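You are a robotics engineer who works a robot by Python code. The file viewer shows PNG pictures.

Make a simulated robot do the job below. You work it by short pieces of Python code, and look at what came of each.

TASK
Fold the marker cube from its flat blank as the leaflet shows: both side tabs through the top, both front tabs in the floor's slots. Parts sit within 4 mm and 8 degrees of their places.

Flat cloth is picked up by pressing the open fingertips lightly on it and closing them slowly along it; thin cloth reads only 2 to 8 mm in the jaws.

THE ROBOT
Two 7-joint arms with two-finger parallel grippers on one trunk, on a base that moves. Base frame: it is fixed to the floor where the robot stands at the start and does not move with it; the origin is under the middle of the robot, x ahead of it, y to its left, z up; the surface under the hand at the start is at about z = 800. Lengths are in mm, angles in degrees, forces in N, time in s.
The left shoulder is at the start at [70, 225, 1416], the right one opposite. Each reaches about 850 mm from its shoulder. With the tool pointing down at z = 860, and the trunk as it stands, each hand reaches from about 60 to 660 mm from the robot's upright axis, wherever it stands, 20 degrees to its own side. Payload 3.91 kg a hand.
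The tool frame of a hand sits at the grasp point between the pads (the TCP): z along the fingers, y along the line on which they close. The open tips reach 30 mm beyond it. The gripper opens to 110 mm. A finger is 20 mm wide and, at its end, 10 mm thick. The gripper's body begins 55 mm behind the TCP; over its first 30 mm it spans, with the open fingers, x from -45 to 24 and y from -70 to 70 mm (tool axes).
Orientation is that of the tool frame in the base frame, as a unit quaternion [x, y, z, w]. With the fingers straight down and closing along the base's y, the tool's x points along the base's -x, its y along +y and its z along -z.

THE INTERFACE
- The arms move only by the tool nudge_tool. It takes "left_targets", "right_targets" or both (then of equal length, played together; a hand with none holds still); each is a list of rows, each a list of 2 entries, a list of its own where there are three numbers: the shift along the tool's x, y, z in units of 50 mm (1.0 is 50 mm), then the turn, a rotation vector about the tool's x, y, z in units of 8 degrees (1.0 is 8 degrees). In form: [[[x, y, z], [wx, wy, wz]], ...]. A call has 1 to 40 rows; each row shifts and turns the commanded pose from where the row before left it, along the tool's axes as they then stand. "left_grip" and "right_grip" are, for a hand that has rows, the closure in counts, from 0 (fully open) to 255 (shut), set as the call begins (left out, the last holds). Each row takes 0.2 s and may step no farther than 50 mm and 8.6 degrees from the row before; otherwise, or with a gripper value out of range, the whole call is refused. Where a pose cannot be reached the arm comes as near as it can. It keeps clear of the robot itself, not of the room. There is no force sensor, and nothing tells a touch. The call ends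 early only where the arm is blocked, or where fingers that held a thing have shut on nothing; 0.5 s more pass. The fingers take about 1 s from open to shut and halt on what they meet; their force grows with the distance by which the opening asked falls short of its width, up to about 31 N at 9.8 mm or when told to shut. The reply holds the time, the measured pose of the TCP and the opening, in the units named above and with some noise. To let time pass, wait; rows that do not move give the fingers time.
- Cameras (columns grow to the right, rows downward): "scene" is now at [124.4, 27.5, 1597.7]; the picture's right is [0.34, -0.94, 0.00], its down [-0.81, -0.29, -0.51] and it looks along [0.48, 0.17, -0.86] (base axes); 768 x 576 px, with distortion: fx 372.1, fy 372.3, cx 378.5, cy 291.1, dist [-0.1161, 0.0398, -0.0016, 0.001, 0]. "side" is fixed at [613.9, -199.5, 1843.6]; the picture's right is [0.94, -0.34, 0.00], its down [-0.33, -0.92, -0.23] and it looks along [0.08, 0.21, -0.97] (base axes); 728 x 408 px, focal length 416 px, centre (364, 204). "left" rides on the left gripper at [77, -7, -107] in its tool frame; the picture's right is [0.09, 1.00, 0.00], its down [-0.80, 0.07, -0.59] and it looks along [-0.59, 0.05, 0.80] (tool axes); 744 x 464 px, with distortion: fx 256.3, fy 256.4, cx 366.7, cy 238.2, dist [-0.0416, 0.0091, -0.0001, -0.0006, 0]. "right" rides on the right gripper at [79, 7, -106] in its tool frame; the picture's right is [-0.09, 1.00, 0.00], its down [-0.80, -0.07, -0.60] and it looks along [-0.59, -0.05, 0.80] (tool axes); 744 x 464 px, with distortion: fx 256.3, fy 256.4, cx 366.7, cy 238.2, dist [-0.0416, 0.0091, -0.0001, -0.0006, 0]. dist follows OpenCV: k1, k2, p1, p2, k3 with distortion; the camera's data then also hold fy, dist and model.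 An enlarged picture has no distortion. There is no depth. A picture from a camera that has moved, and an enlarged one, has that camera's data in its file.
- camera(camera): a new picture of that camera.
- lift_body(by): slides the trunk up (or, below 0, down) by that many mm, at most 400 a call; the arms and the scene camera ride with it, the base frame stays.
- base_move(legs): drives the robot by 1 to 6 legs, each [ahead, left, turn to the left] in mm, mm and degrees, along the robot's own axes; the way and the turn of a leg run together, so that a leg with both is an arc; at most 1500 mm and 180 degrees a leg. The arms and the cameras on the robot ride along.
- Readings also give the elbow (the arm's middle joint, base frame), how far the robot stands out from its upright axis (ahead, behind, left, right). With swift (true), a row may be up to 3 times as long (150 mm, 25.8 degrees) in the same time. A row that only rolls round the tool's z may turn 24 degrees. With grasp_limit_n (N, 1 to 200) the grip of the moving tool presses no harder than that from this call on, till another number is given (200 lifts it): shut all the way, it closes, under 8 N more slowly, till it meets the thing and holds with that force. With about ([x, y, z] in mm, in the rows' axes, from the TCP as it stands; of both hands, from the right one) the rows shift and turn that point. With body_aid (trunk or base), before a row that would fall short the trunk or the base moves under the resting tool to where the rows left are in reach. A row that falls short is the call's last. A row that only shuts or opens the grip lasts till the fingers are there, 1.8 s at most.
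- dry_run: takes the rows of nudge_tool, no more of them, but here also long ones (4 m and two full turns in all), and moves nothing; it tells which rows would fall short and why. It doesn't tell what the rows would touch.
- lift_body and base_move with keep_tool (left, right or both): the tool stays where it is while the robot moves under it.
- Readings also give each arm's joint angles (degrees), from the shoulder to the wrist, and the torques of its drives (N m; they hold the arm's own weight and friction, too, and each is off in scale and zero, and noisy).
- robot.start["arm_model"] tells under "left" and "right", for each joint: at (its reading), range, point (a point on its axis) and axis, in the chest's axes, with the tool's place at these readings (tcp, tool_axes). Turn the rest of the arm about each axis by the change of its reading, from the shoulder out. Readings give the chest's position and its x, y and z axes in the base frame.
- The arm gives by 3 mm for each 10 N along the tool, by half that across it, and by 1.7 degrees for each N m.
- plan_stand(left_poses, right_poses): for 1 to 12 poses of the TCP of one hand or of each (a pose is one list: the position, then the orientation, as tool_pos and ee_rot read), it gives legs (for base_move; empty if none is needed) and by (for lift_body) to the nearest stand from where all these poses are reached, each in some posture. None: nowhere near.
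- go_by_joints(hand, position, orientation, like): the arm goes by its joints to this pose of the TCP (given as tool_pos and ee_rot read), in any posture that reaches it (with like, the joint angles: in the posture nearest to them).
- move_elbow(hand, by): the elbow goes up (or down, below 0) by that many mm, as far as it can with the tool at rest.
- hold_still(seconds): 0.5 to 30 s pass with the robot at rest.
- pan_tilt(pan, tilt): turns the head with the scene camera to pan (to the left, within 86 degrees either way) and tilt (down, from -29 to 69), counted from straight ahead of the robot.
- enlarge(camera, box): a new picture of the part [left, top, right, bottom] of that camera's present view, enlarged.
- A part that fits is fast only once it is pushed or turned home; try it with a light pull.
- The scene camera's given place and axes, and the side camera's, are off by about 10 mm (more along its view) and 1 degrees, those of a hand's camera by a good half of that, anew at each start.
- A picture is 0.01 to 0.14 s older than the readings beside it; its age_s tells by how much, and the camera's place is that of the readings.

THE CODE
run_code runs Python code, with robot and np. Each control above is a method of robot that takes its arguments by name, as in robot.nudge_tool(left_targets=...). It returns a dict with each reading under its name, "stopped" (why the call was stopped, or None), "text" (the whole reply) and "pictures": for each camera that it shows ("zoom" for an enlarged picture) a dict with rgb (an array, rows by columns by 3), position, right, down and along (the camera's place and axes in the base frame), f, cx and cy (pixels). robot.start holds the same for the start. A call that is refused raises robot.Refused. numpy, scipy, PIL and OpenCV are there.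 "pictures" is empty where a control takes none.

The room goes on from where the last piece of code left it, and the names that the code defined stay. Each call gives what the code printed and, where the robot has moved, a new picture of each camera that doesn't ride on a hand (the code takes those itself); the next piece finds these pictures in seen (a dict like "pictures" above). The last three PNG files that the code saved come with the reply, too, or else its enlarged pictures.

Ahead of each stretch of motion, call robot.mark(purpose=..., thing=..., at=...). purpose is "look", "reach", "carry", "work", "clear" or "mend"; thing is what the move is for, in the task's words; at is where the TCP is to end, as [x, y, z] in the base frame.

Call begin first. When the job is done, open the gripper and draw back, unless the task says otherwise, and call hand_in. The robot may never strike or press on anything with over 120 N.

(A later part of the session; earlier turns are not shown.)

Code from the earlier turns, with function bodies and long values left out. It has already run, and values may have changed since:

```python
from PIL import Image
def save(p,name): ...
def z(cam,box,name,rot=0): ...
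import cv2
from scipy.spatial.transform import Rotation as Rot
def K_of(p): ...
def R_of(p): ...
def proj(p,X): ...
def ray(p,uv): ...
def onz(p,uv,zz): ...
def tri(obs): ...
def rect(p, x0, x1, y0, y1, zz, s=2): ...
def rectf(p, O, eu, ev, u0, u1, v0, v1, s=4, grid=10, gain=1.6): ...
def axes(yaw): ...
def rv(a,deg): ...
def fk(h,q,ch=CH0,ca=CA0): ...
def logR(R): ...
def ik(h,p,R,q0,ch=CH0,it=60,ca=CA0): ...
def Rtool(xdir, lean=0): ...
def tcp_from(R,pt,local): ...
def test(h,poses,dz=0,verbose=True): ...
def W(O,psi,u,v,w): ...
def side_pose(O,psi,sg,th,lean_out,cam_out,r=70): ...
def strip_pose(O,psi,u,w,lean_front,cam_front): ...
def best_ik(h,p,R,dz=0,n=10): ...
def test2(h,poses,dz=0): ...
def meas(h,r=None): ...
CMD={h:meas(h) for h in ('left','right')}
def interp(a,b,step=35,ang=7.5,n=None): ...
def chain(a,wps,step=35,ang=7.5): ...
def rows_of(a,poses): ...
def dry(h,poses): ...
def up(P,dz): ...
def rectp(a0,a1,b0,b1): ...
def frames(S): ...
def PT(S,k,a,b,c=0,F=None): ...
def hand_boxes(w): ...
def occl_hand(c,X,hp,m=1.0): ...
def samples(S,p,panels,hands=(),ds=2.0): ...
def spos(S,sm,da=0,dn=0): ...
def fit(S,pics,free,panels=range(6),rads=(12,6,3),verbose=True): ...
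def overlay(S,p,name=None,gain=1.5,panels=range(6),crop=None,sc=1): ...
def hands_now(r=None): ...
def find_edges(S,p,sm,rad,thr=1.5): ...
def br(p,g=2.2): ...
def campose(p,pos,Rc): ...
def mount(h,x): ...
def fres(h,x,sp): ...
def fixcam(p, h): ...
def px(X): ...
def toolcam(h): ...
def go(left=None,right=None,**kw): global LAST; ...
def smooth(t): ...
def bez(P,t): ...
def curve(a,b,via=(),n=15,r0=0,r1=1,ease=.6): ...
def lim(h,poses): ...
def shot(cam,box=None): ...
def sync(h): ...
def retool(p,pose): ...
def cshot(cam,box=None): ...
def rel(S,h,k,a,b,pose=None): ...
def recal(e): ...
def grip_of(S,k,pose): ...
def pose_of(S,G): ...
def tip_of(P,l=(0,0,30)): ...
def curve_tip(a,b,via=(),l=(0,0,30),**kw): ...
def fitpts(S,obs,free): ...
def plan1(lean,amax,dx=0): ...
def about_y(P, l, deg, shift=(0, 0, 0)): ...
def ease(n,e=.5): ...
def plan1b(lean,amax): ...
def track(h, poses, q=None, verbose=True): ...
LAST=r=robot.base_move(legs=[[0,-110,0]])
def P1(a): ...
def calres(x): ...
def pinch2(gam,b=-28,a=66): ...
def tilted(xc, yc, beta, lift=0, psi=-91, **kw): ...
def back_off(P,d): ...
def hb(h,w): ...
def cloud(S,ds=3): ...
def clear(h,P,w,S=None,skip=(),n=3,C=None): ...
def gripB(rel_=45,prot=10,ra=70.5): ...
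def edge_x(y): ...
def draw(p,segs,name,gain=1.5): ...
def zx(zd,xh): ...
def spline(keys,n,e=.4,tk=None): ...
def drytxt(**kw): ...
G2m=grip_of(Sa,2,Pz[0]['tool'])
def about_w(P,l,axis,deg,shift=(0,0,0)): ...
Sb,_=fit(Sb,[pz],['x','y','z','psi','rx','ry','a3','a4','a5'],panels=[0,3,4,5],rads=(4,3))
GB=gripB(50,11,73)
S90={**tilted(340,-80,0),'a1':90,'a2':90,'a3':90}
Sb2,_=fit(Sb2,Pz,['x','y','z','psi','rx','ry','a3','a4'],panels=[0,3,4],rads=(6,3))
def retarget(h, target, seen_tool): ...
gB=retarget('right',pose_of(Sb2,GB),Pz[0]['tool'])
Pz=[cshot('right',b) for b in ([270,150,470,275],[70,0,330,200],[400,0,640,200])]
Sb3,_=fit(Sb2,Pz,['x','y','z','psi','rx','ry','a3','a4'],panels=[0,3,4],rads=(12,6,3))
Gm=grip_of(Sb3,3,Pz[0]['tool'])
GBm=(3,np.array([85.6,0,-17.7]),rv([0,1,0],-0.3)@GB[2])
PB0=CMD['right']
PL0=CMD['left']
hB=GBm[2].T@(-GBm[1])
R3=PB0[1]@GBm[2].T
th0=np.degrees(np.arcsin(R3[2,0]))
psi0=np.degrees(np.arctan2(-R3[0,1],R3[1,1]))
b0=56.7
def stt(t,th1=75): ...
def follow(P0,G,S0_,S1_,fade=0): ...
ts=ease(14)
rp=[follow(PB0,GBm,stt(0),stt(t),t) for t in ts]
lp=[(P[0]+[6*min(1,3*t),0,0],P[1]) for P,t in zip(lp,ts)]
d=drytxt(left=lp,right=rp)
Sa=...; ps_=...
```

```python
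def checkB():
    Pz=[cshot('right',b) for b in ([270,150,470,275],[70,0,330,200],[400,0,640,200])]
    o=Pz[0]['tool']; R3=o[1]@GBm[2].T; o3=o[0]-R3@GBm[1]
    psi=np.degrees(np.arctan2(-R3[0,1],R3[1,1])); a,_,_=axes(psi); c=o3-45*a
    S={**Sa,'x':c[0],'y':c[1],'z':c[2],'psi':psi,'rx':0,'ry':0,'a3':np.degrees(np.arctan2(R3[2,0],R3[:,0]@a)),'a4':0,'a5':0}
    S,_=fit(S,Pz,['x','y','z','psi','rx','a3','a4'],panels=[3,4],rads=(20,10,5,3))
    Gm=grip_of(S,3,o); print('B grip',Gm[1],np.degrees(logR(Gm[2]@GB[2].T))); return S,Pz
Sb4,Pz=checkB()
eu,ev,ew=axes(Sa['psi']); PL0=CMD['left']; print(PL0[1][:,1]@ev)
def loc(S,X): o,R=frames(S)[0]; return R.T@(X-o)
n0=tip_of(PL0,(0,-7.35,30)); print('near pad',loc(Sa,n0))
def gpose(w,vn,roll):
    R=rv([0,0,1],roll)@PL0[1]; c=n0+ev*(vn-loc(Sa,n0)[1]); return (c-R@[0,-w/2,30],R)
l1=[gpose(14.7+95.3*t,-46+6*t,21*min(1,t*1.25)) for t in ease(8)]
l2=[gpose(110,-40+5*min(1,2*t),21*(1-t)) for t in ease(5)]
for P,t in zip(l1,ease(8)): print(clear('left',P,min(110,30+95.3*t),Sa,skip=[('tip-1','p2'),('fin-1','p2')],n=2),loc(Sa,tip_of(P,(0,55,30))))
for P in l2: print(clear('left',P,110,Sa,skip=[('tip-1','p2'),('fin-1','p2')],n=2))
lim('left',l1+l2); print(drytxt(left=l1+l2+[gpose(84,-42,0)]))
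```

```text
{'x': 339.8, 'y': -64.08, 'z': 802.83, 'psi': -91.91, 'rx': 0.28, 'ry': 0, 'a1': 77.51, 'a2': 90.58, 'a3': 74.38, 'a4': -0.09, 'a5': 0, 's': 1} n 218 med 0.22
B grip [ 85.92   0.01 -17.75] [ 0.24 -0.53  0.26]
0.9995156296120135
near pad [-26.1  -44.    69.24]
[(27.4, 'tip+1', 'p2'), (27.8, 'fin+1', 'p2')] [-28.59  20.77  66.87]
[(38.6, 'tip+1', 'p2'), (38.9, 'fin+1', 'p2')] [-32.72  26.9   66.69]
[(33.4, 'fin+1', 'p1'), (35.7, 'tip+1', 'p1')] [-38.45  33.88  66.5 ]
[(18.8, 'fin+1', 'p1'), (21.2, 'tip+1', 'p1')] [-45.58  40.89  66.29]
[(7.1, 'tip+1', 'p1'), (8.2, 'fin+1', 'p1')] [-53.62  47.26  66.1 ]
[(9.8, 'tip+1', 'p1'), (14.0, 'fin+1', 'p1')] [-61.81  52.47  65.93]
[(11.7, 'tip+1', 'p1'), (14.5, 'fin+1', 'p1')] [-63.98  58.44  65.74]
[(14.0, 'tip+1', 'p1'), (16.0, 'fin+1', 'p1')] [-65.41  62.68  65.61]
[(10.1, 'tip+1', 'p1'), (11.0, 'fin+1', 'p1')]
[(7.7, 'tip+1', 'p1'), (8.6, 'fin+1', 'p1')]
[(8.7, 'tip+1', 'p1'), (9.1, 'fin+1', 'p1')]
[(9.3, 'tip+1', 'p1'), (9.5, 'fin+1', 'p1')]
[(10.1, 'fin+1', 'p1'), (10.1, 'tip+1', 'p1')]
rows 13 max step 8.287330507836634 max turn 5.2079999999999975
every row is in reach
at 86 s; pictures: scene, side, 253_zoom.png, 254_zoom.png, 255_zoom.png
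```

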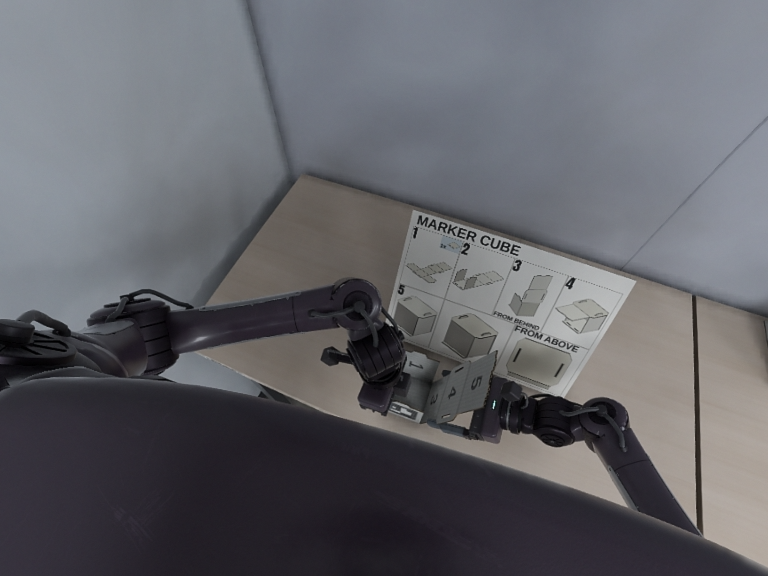

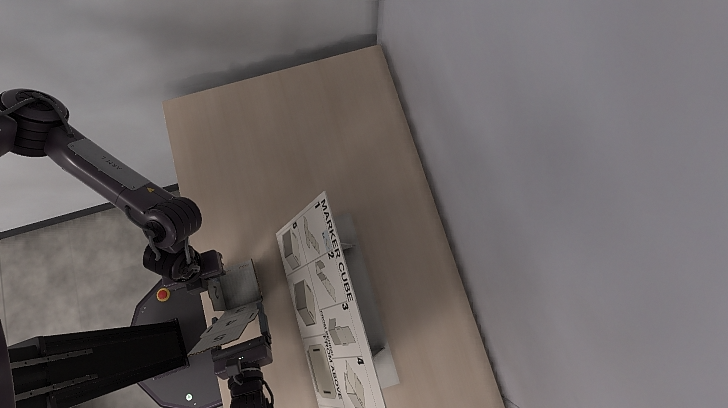

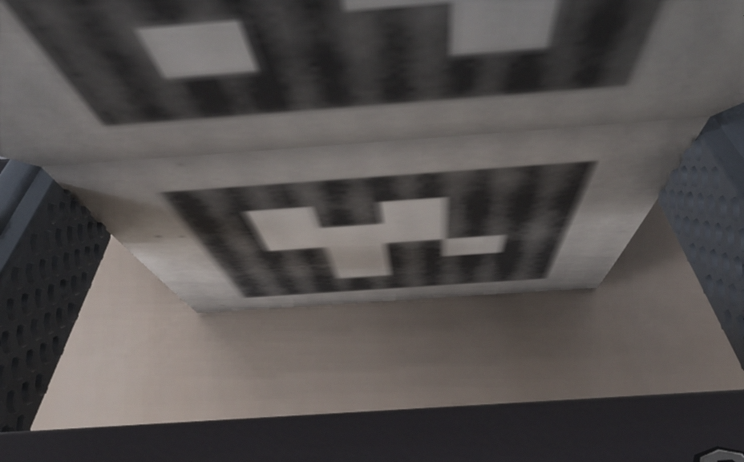

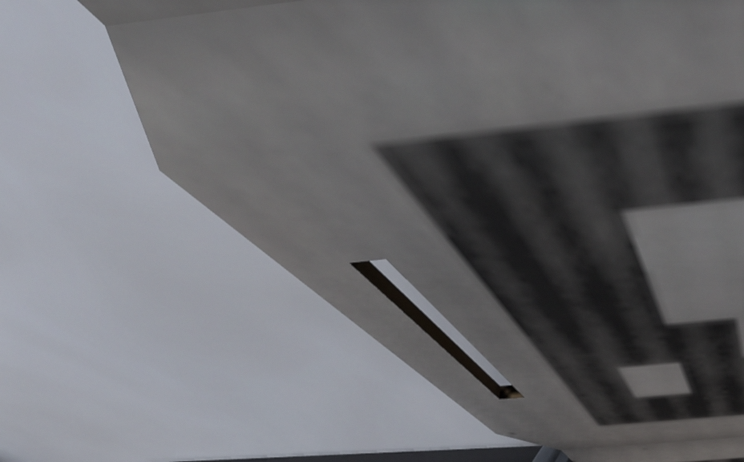

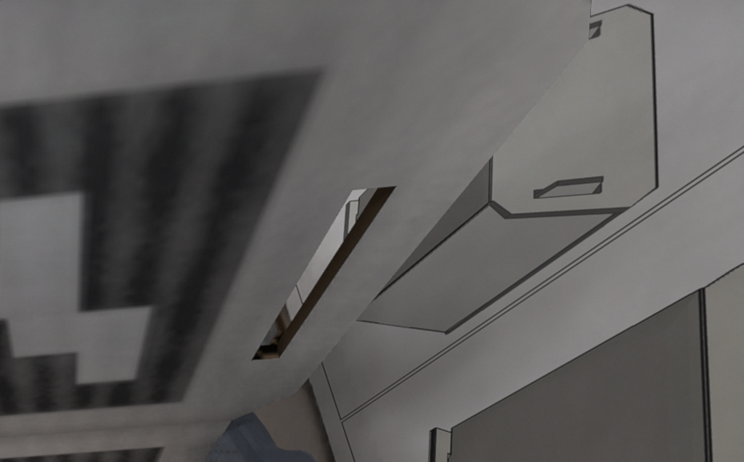

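```python
l1=[gpose(14.7+95.3*t,-44+4*t,22*min(1,t*1.7)) for t in ease(8)]
l2=[gpose(110,-40+3*min(1,2*t),22*(1-t)) for t in ease(5)]
lim('left',l1+l2); fin=gpose(84,-42,0)
robot.mark(purpose='work',thing='both sides, pressed upright',at=fin[0].tolist())
r=go(left=l1+l2,left_grip=0)
pf=cshot('left'); save(pf,'a.png')
Sg,_=fit({**Sa,'a2':97},[pf],['x','y','z','psi','a1','a2'],rads=(10,5,3))
if abs(Sg['a1']-77.5)<2 and Sg['a2']>90:
    r=go(left=curve(CMD['left'],fin,n=4),left_grip=60)
    pf=cshot('left'); Sg,_=fit({**Sg,'a1':93,'a2':93},[pf],['x','y','z','psi','rx','ry','a1','a2','a3'],rads=(10,5,3)); overlay(Sg,pf,'b.png',gain=1.2)
```

```text
rows 13 max step 8.010411685646316 max turn 5.770703125000002
t 89.2 stopped None
left cmd [357.5 -35.  897.8] read-cmd [0.5 0.4 1.9] cam-cmd [-0.08  0.81  1.45] rot [-0.45  0.36 -0.21] w 109.7
   q [29.5, 29.9, -61.3, 91.9, -74.5, -42.1, 38.1] tq [11.18, -0.65, 4.08, 5.76, 0.07, -0.03, -0.02] elbow [211.9, 248.8, 1184.5] chest [3.8, -112.4, 1415.7]
{'x': 338.29, 'y': -64.66, 'z': 801.6, 'psi': -91.85, 'rx': 0.29, 'ry': -0.49, 'a1': 77.22, 'a2': 97.19, 'a3': 72.9, 'a4': 0, 'a5': 0, 's': 1} n 321 med 0.18
t 90.4 stopped None
left cmd [339.52 -34.49 898.21] read-cmd [-0.82 -0.81 -0.01] cam-cmd [ 1.12 -1.04  0.43] rot [-0.06  0.14 -0.18] w 83.3
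   q [27.8, 31.1, -62.0, 95.0, -73.9, -43.7, 39.4] tq [10.73, -0.84, 3.98, 5.48, 0.18, 0.16, -0.1] elbow [201.5, 253.0, 1183.6] chest [3.6, -112.4, 1415.7]
{'x': 338.39, 'y': -63.57, 'z': 804.24, 'psi': -91.56, 'rx': 0.77, 'ry': -1.44, 'a1': 94.85, 'a2': 94.3, 'a3': 72.9, 'a4': 0, 'a5': 0, 's': 1} n 290 med 0.15
at 90 s; pictures: scene, side, a.png, b.png
```

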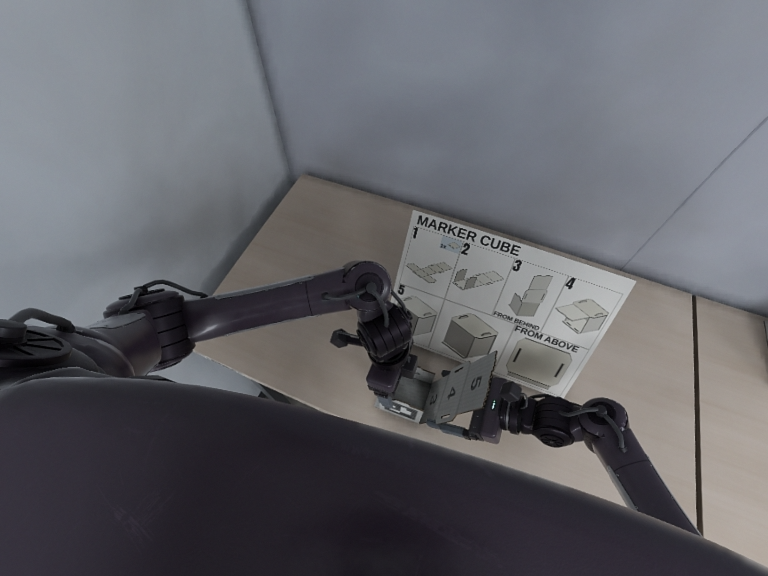

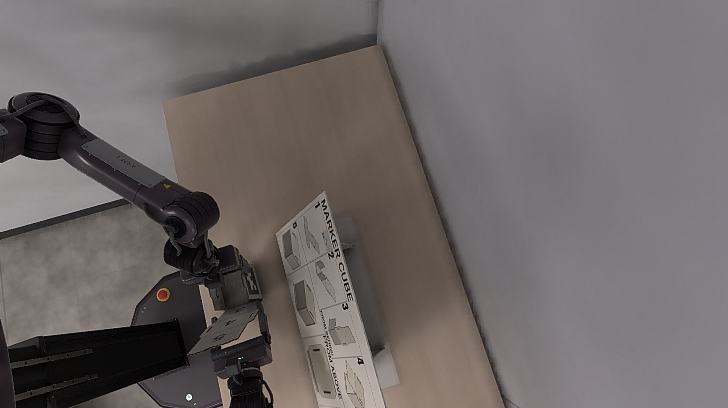

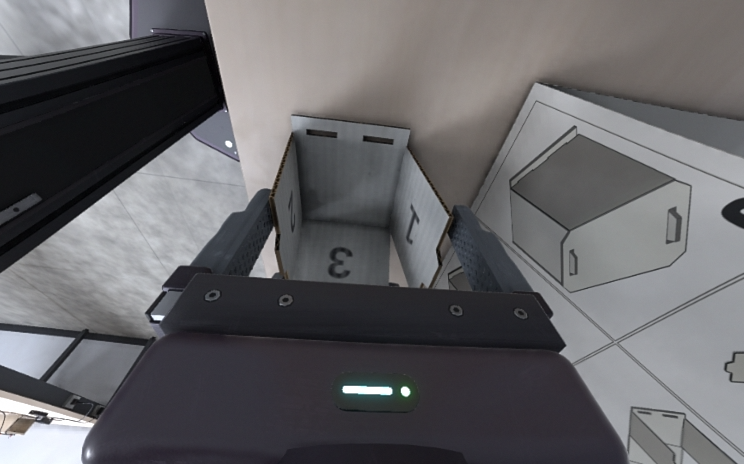

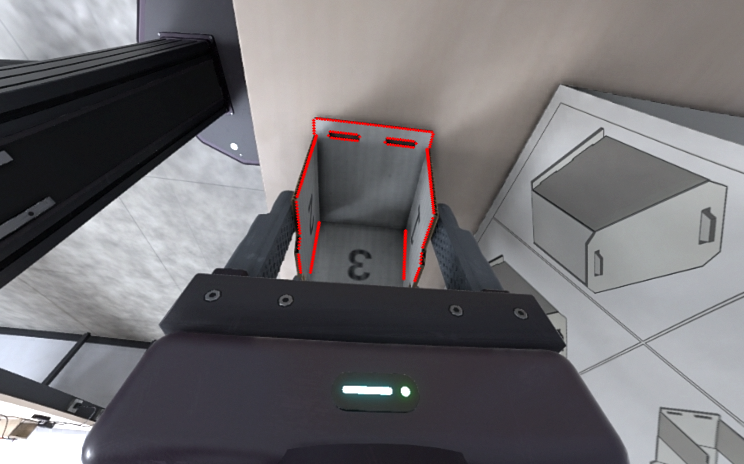

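```python
GBm=(3,np.array([85.85,0,-17.75]),rv([0,1,0],-0.5)@GB[2]); hB=GBm[2].T@(-GBm[1]); print(tip_of(CMD['right'],hB))
PB0=CMD['right']; rp=[about_y(PB0,hB,-15.3*t) for t in ease(5)]
d=drytxt(right=rp); print(d,rp[-1])
if 'every' in d and rp[-1][0][1]>PB0[0][1]:
    robot.mark(purpose='work',thing='the back (3), folded upright against the sides',at=rp[-1][0].tolist())
    r=go(right=rp)
    pz=cshot('left',[230,105,520,295]); Sg,_=fit({**Sa,'a1':94.5,'a2':94.3,'a3':89.5},[pz],['x','y','z','psi','rx','ry','a1','a2'],rads=(10,5,3)); overlay(Sg,pz,'a.png',gain=1.2)
    Sb4,Pz=checkB()
    ps_=cshot('scene',[350,320,490,440]); save(ps_,'b.png'); pd=cshot('side',[170,240,291,340]); save(pd,'c.png')
```

```text
[ 337.68 -109.63  802.61]
every row is in reach (array([ 337.2 , -127.22,  888.49]), array([[ 0.02,  1.  ,  0.02],
       [ 0.65, -0.03,  0.76],
       [ 0.76,  0.  , -0.65]]))
t 91.8 stopped None
right cmd [ 337.2  -127.22  888.49] read-cmd [-0.3   0.32 -1.39] cam-cmd [-0.7   0.26 -0.29] rot [ 0.11  0.05 -0.23] w 92.1
   q [-4.4, 19.0, -21.5, 86.5, -62.8, -20.0, 172.6] tq [8.02, 0.5, 3.23, 5.39, -0.31, 0.49, -0.01] elbow [67.8, -425.4, 1124.9] chest [3.7, -112.1, 1415.6]
{'x': 338.19, 'y': -63.5, 'z': 804.17, 'psi': -91.41, 'rx': 0.82, 'ry': -1.14, 'a1': 94.66, 'a2': 94.61, 'a3': 89.5, 'a4': 0, 'a5': 0, 's': 1} n 280 med 0.2
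{'x': 339.72, 'y': -64.3, 'z': 802.55, 'psi': -92.05, 'rx': 0.2, 'ry': 0, 'a1': 77.51, 'a2': 90.58, 'a3': 89.92, 'a4': -0.15, 'a5': 0, 's': 1} n 212 med 0.23
B grip [ 85.96   0.04 -17.85] [ 0.26 -0.57  0.25]
at 92 s; pictures: scene, side, a.png, b.png, c.png
```

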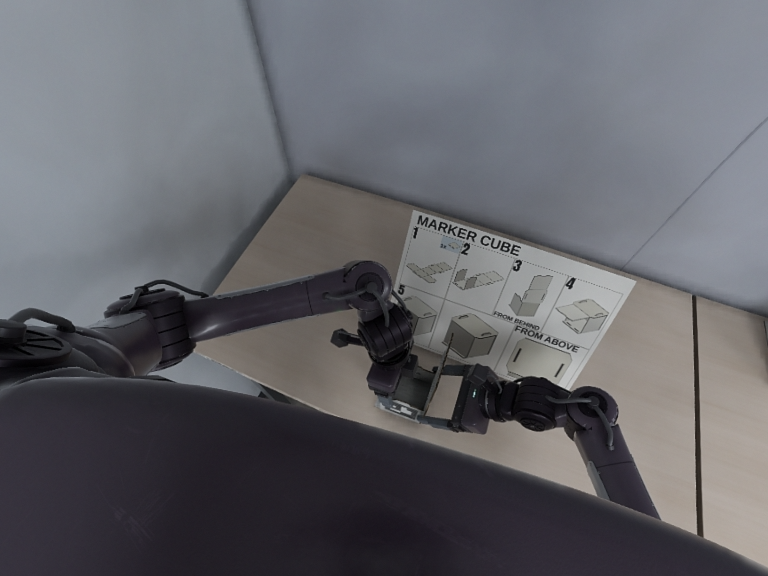

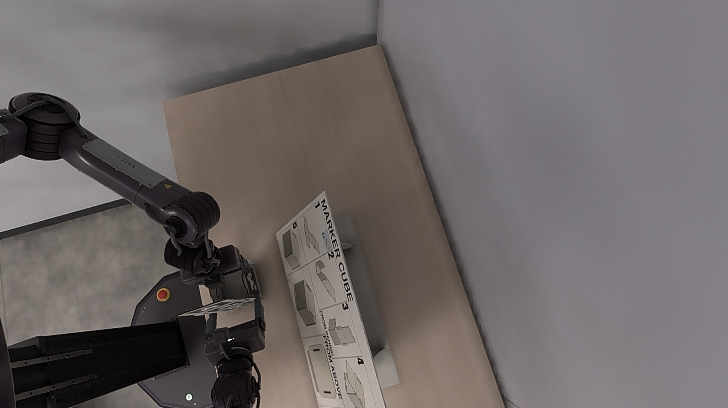

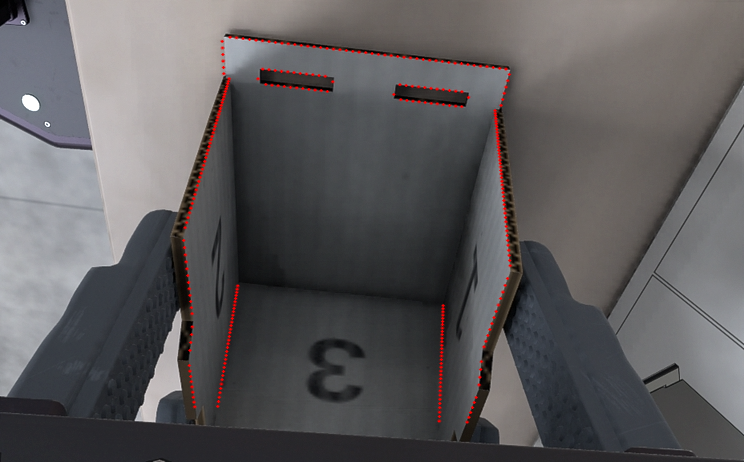

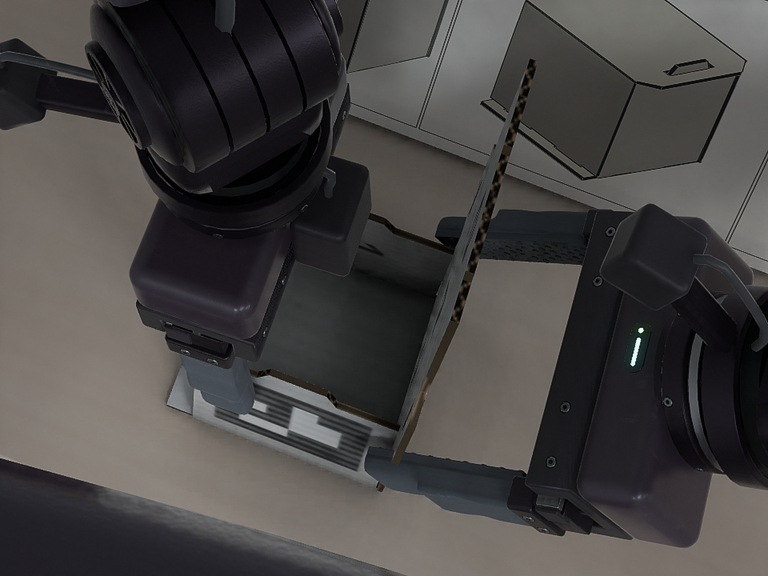

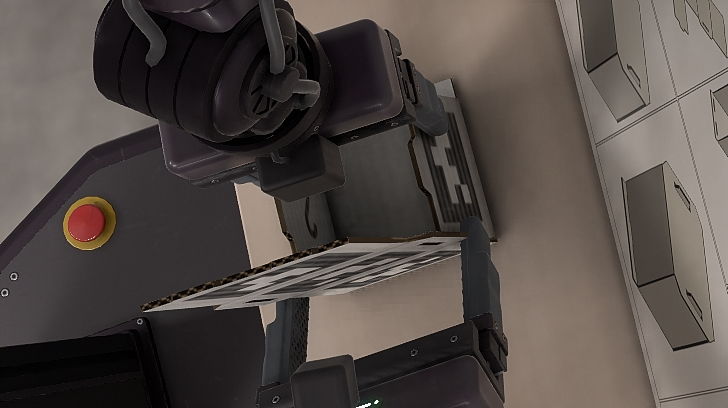

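```python
SC0={**Sa,'x':338.4,'y':-64.6,'z':802.0,'psi':-91.65,'rx':0,'ry':0,'a1':90,'a2':90,'a3':90,'a4':0,'a5':0}
eu,ev,ew=axes(SC0['psi'])
def Wc(u,v,w): return np.array([SC0['x'],SC0['y'],SC0['z']])+u*eu+v*ev+w*ew
R5=62
def pushpose(a4,a5,lam,S=None,r5=None,gap=0):
    S={**(S or SC0),'a4':a4,'a5':a5}; r5=r5 or R5; R=Rtool(-eu,lam); reln=a4+a5+S['a3']-90-lam
    if reln<=90: return (PT(S,5,r5,0,-1.5-gap)-R@[10,0,30],R)
    return (PT(S,5,r5-20,0,-1.5-gap)-R@[-10,0,30],R)
def a5eq(a4,r):
    a=a4*.4
    for _ in range(30): a=a4*r/(r+90*np.cos(np.radians(a)))
    return a
def handcloud(h):
    out=[]
    for nm,bx in hb(h,LAST[h+'_width']).items(): out.append(np.stack(np.meshgrid(*[np.linspace(a,b,7) for a,b in bx]),-1).reshape(-1,3)@CMD[h][1].T+CMD[h][0])
    return np.vstack(out)
p0=pushpose(0,0,3,gap=6)
lp=curve(CMD['left'],p0,via=[Wc(-32,0,230),Wc(-25,0,278)],n=13); lim('left',lp)
CC={**cloud(SC0),'B':handcloud('right')}
for P in lp: print(clear('left',P,110,C=CC,n=2))
seq=[(a,a5eq(a,58 if a<65 else 50),3+17*(a/90)**1.5) for a in (10,25,40,55,65,75,90)]+[(90,60,30),(88,80,45),(87.5,92.5,50),(90,90,50)]
for s in seq: print(np.round(s),clear('left',pushpose(*s),66,C={**cloud({**SC0,'a4':s[0],'a5':s[1]}),'B':handcloud('right')},skip=[('tip','p5')],n=3))
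print(drytxt(left=lp+[pushpose(*s) for s in seq]))
```

```text
rows 13 max step 25.126699351863724 max turn 0.4437621712470449
[(7.9, 'tip+1', 'p1'), (9.0, 'tip-1', 'p2')]
[(11.3, 'tip+1', 'p1'), (14.0, 'tip-1', 'p2')]
[(32.3, 'tip+1', 'p1'), (33.7, 'block', 'p5')]
[(31.9, 'block', 'p5'), (54.0, 'neck', 'p5')]
[(28.6, 'block', 'p5'), (51.0, 'body', 'p5')]
[(30.9, 'block', 'p5'), (47.5, 'body', 'p5')]
[(40.0, 'block', 'p5'), (45.2, 'tip+1', 'p5')]
[(35.6, 'tip+1', 'p5'), (35.7, 'tip-1', 'p5')]
[(23.9, 'tip+1', 'p5'), (24.0, 'tip-1', 'p5')]
[(12.0, 'tip+1', 'p5'), (12.2, 'tip-1', 'p5')]
[(8.4, 'tip+1', 'p5'), (8.5, 'fin+1', 'p5')]
[(8.5, 'fin+1', 'p5'), (8.5, 'fin-1', 'p5')]
[(9.4, 'fin+1', 'p5'), (9.4, 'fin-1', 'p5')]
[10.  4.  4.] [(3.6, 'fin+1', 'p5'), (3.6, 'fin-1', 'p5'), (39.8, 'tip+1', 'B')]
[25. 10.  5.] [(10.9, 'fin+1', 'p5'), (10.9, 'fin-1', 'p5'), (55.3, 'tip+1', 'p4')]
[40. 16.  8.] [(16.8, 'fin+1', 'p5'), (16.8, 'fin-1', 'p5'), (49.4, 'tip+1', 'p4')]
[55. 23. 11.] [(20.9, 'fin+1', 'p5'), (20.9, 'fin-1', 'p5'), (44.4, 'tip+1', 'p4')]
[65. 25. 13.] [(22.2, 'fin+1', 'p5'), (22.2, 'fin-1', 'p5'), (42.6, 'tip+1', 'p4')]
[75. 29. 16.] [(23.0, 'fin+1', 'p5'), (23.0, 'fin-1', 'p5'), (41.4, 'tip+1', 'p4')]
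[90. 37. 20.] [(21.9, 'fin+1', 'p5'), (21.9, 'fin-1', 'p5'), (36.5, 'tip+1', 'p1')]
[90 60 30] [(19.7, 'fin+1', 'p5'), (19.7, 'fin-1', 'p5'), (24.3, 'tip+1', 'p1')]
[88 80 45] [(12.2, 'tip+1', 'p1'), (12.2, 'tip-1', 'p2'), (19.0, 'fin+1', 'p5')]
[88. 92. 50.] [(3.8, 'tip+1', 'p1'), (3.8, 'tip-1', 'p2'), (17.4, 'fin+1', 'p5')]
[90 90 50] [(3.6, 'tip+1', 'p1'), (3.6, 'tip-1', 'p2'), (17.4, 'fin+1', 'p5')]
every row is in reach
at 92 s; pictures: scene, side
```

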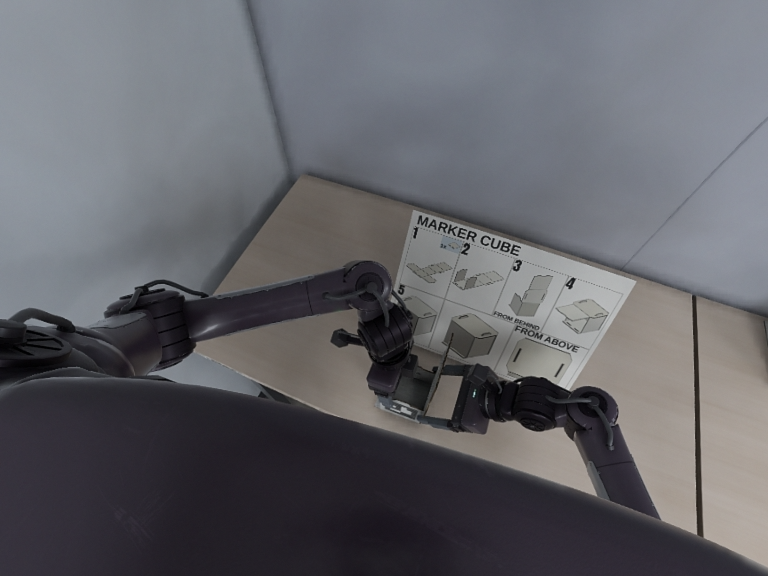

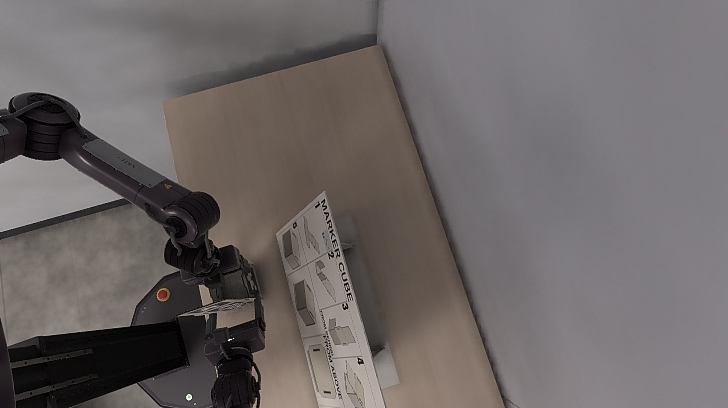

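```python
robot.mark(purpose='reach',thing='the top and front panels, from behind',at=p0[0].tolist())
r=go(left=[CMD['left']]*3+lp[:3],left_grip=0)
pz=cshot('left',[250,80,500,290]); save(pz,'a.png')
ps_=cshot('scene',[350,330,478,426]); save(ps_,'b.png'); pd=cshot('side',[170,250,291,318]); save(pd,'c.png'); print(r['right_width'])
_s=samples
def samples(S,p,panels,hands=(),ds=2.0):
    sm=_s(S,p,panels,hands,ds)
    if S['a3']>85 and len(sm): sm=sm[~(((sm[:,0]==1)&(sm[:,2]<-42.9))|((sm[:,0]==2)&(sm[:,2]>42.9)))]
    return sm
Sg,_=fit(SC0,[pz],['x','y','z','psi','rx','ry','a1','a2'],rads=(8,4,2)); overlay(Sg,pz,'a.png',gain=1.4);
```

```text
t 93.9 stopped None
left cmd [339.4  -34.68 960.24] read-cmd [1.2  2.58 0.66] cam-cmd [1.45 2.15 0.46] rot [-0.37  0.2  -0.29] w 110.0
   q [40.7, 34.4, -70.2, 105.3, -82.6, -36.0, 57.3] tq [11.52, -0.52, 4.71, 4.4, -0.01, 0.15, -0.03] elbow [242.8, 268.5, 1223.9] chest [4.1, -111.5, 1413.8]
92.1
{'x': 337.82, 'y': -66.88, 'z': 803.2, 'psi': -91.57, 'rx': 0.34, 'ry': -0.65, 'a1': 90.82, 'a2': 90.1, 'a3': 90, 'a4': 0, 'a5': 0, 's': 1} n 335 med 0.22
at 94 s; pictures: scene, side, b.png, c.png, a.png
```

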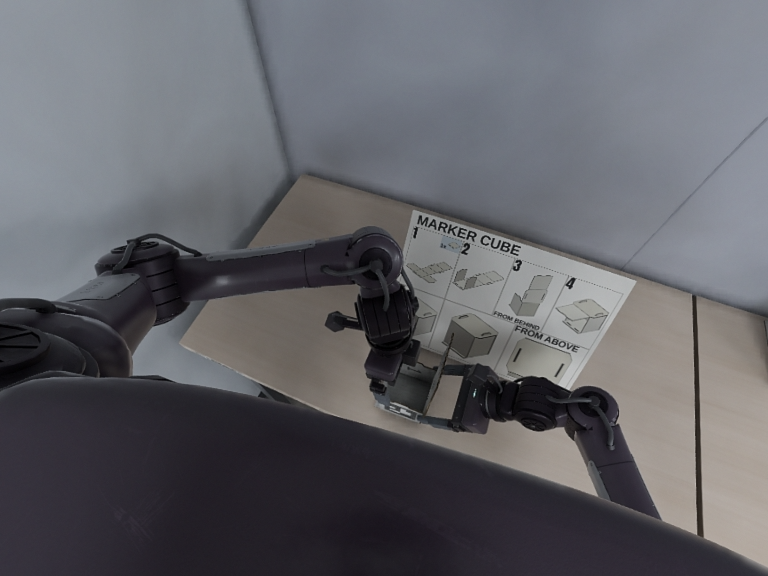

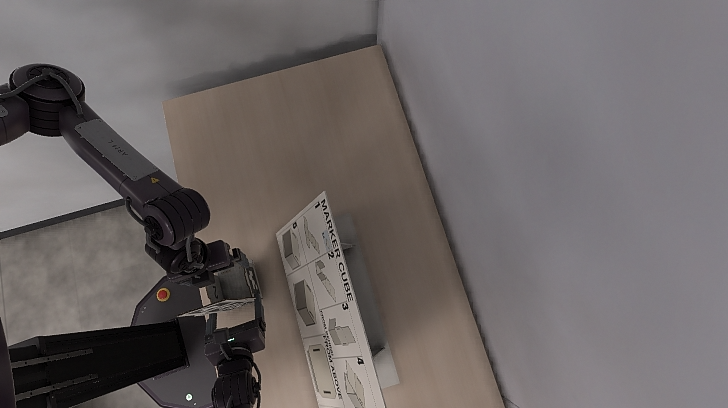

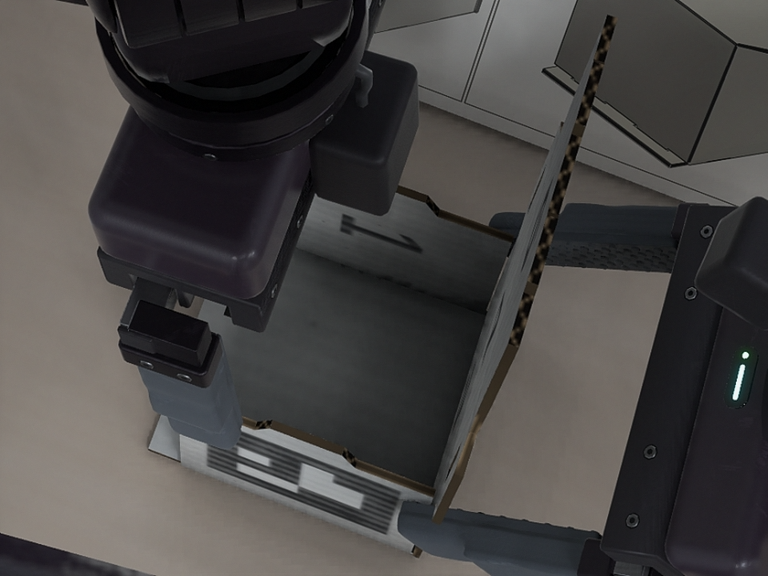

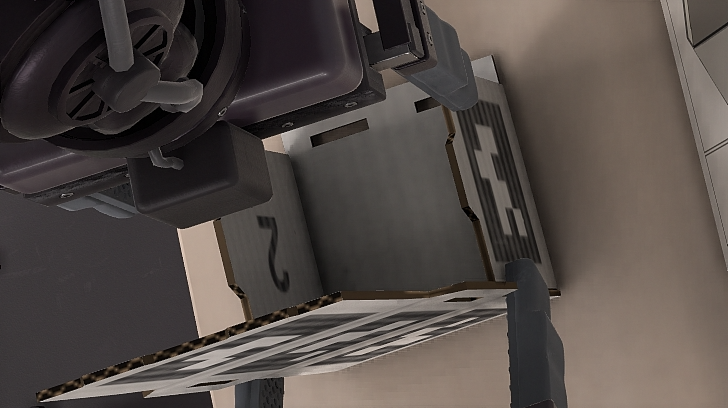

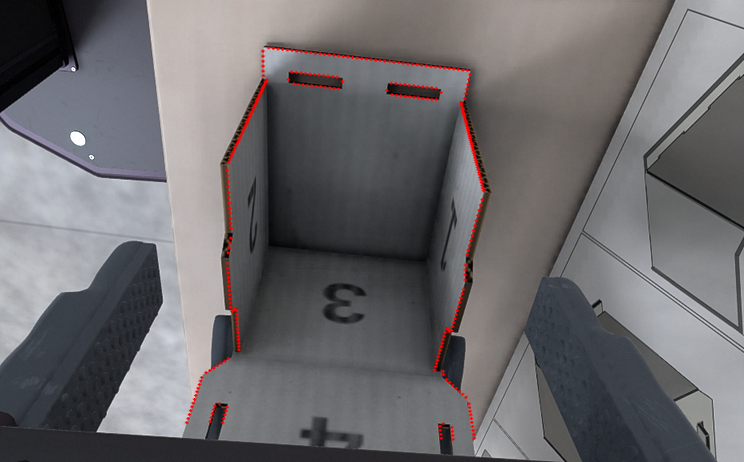

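```python
p0=pushpose(0,0,3,gap=8); rest=[(P[0]+(p0[0]-lp[-1][0])*(i+1)/10,P[1]) for i,P in enumerate(lp[3:])]
r=go(left=rest)
pf=cshot('left'); Sg,_=fit(SC0,[pf],['x','y','z','psi','a4'],rads=(8,4,2)); overlay(Sg,pf,'a.png',gain=1.2)
print(rel(Sg,'left',5,88,46.5,pf['tool']),rel(Sg,'left',5,88,-46.5,pf['tool']))
pr=cshot('right'); save(pr,'b.png')
```

```text
t 96.5 stopped None
left cmd [ 336.59 -127.49 1074.48] read-cmd [-1.29 -1.51  3.32] cam-cmd [-0.01 -0.24  2.37] rot [-0.26  0.07 -0.01] w 110.0
   q [89.1, 13.2, -103.6, 111.8, -74.2, -6.3, 96.0] tq [13.28, -0.43, 6.42, 0.8, 0.12, -0.12, -0.12] elbow [364.2, 164.1, 1406.6] chest [4.8, -111.5, 1416.1]
{'x': 339.0, 'y': -65.36, 'z': 796.89, 'psi': -91.92, 'rx': 0, 'ry': 0, 'a1': 90, 'a2': 90, 'a3': 90, 'a4': -0.25, 'a5': 0, 's': 1} n 450 med 0.33
[16.71 46.91  8.61] [ 17.14 -46.09   8.69]
at 97 s; pictures: scene, side, a.png, b.png
```

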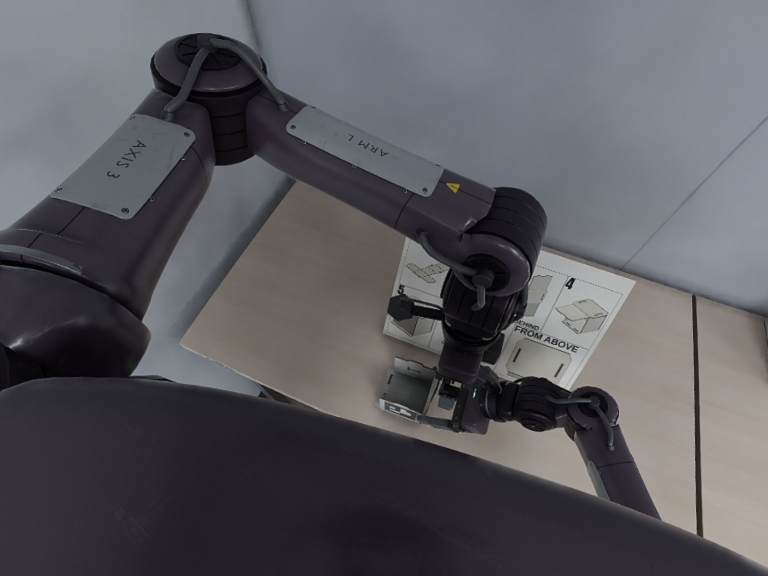

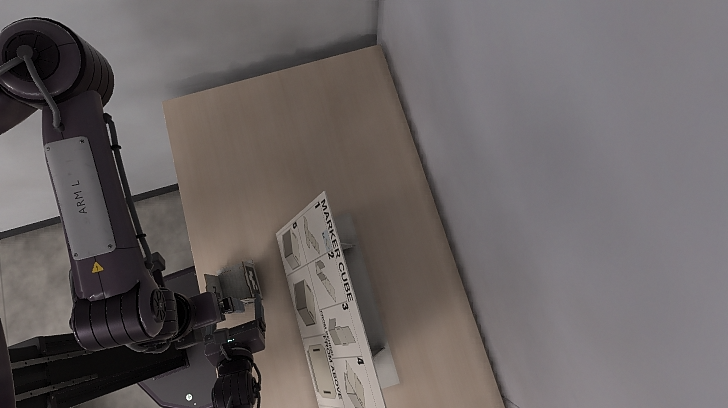

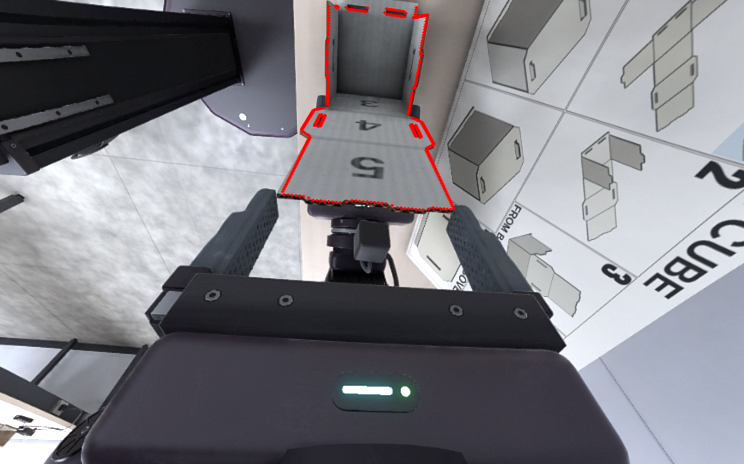

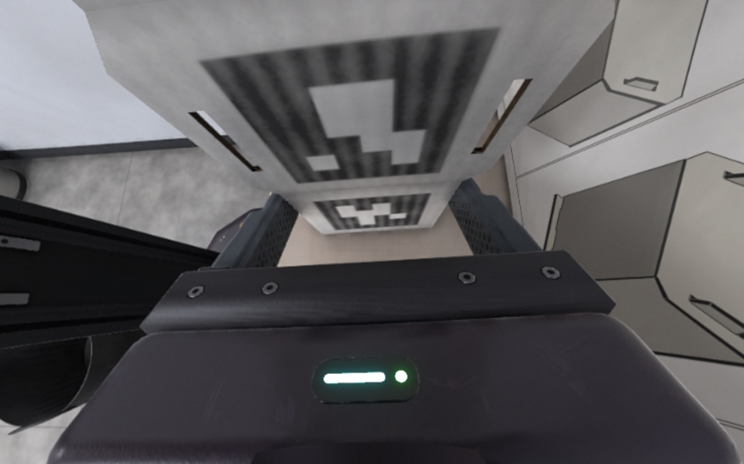

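```python
r=go(left=interp(CMD['left'],up(CMD['left'],-5),n=6),left_grip=135)
def lam_of(a): return 3+17*(a/90)**1.5
ts=ease(16); lp=[up(pushpose(68*t,a5eq(68*t,60-8*t),lam_of(68*t)) if 68*t+a5eq(68*t,60-8*t)-lam_of(68*t)<=90 else None,-4*(1-t)) for t in ts]; lim('left',lp)
d=drytxt(left=lp); print(d)
if 'every' in d:
    robot.mark(purpose='work',thing='the top (4), folded down over the side tabs',at=pushpose(90,37,20)[0].tolist())
    r=go(left=lp)
    Sx={**SC0,'a4':68,'a5':a5eq(68,52)}
    pr=cshot('right',[210,0,560,250]); Sb5,_=fit({**Sx,'x':339.7,'y':-64.3,'z':802.5,'psi':-92.05},[pr],['x','y','z','psi','rx','a3','a4','a5'],panels=[3,4,5],rads=(15,8,4,2)); overlay(Sb5,pr,'a.png',gain=1.2)
    pf=cshot('left'); save(pf,'b.png'); ps_=cshot('scene',[330,320,490,440]); save(ps_,'c.png'); print(r['right_width'])
```

```text
t 99.5 stopped None
left cmd [ 336.59 -127.49 1069.48] read-cmd [-1.09 -0.91  1.12] cam-cmd [-0.07 -0.72  2.1 ] rot [-0.42  0.06  0.07] w 51.0
   q [91.5, 12.6, -107.1, 112.0, -70.5, -5.5, 96.6] tq [13.45, -0.51, 6.11, 0.52, 0.13, -0.09, -0.08] elbow [367.0, 159.1, 1417.2] chest [4.8, -111.8, 1416.2]
rows 16 max step 16.329753734487166 max turn 1.0229319646690491
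every row is in reach
t 103.7 stopped None
left cmd [341.22  33.37 953.66] read-cmd [ 2.88 -1.67  1.84] cam-cmd [ 2.22 -0.24  1.14] rot [-0.45 -0.01 -0.04] w 51.0
   q [80.2, 49.0, -122.5, 113.9, -42.1, -13.3, 54.5] tq [11.99, -0.58, 4.79, 2.36, 0.27, 0.17, -0.04] elbow [276.9, 332.0, 1365.9] chest [3.5, -111.1, 1413.8]
{'x': 339.45, 'y': -64.66, 'z': 802.53, 'psi': -91.9, 'rx': 0.15, 'ry': 0, 'a1': 90, 'a2': 90, 'a3': 90.06, 'a4': 76.79, 'a5': 2.14, 's': 1} n 222 med 0.09
92.1
at 104 s; pictures: scene, side, a.png, b.png, c.png
```

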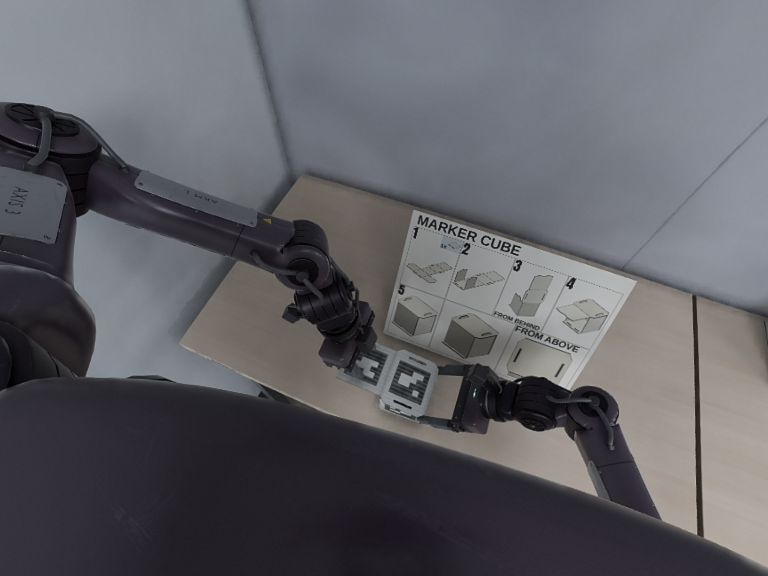

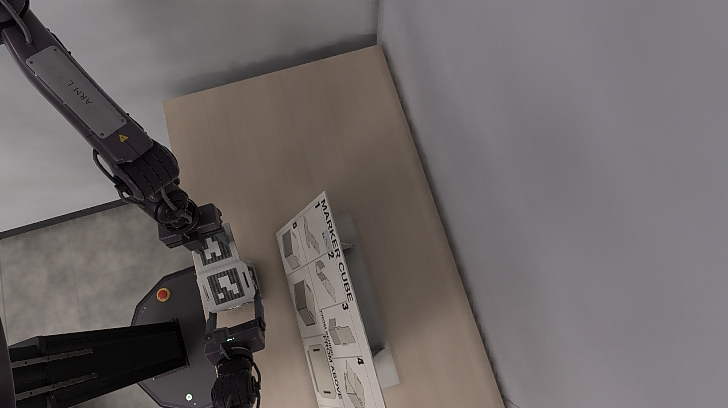

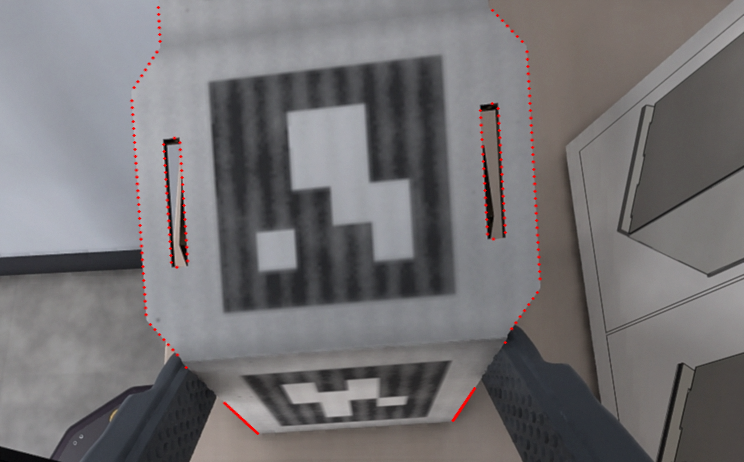

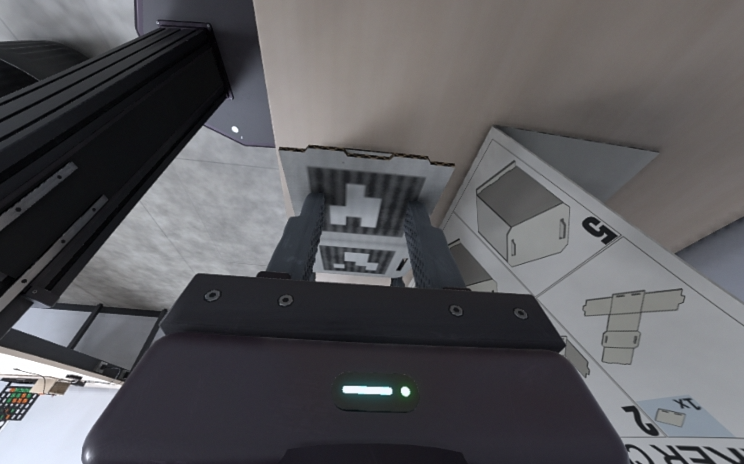

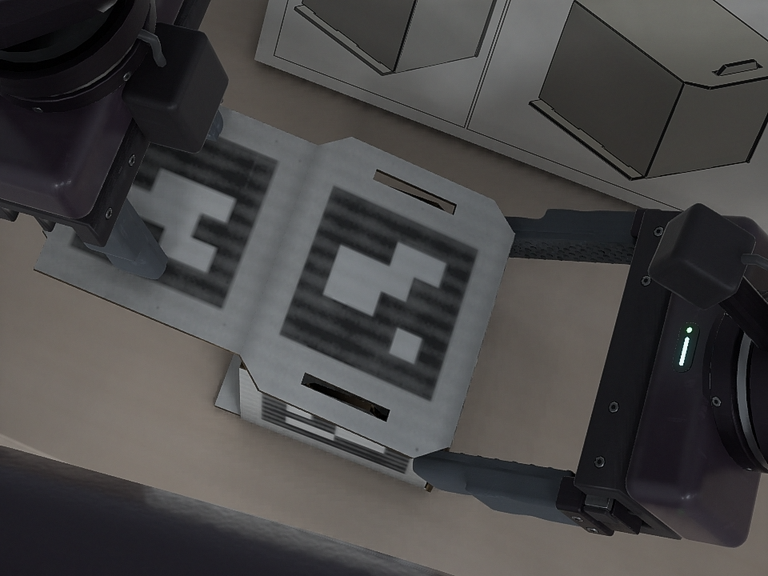

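```python
def slots(name='a.png'):
    ims=[]
    for sg in(-1,1):
        c=proj(cshot('right'),PT(Sb5,4,45,45*sg))[0]; p=cshot('right',[c[0]-62,c[1]-45,c[0]+62,c[1]+45]); ims.append(cv2.resize(br(p,1.7)[:,250:500],None,fx=2,fy=2,interpolation=cv2.INTER_CUBIC))
    Image.fromarray(np.hstack(ims)).save(name)
    p=cshot('side',[170,255,291,323]); Image.fromarray(cv2.resize(br(p,1.7)[:,130:560],None,fx=2.5,fy=2.5,interpolation=cv2.INTER_CUBIC)).save('b.png')
    p=cshot('scene',[345,335,473,431]); Image.fromarray(cv2.resize(br(p,1.9)[60:540,180:600],None,fx=2.2,fy=2.2,interpolation=cv2.INTER_CUBIC)).save('c.png')
slots()
Sl5,_=fit({**SC0,'a4':76.8,'a5':2},[pf],['x','y','z','psi','a5'],panels=[4,5],rads=(8,4,2))
o,R=frames(Sl5)[5]; print([R.T@(tip_of(pf['tool'],(x,0,30))-o) for x in (10,-10)])
```

```text
{'x': 336.82, 'y': -62.77, 'z': 803.11, 'psi': -93.11, 'rx': 0, 'ry': 0, 'a1': 90, 'a2': 90, 'a3': 90, 'a4': 76.8, 'a5': -0.43, 's': 1} n 81 med 0.22
[array([56.13, -0.86,  4.92]), array([38.52, -0.38, -4.54])]
at 104 s; pictures: a.png, b.png, c.png
```

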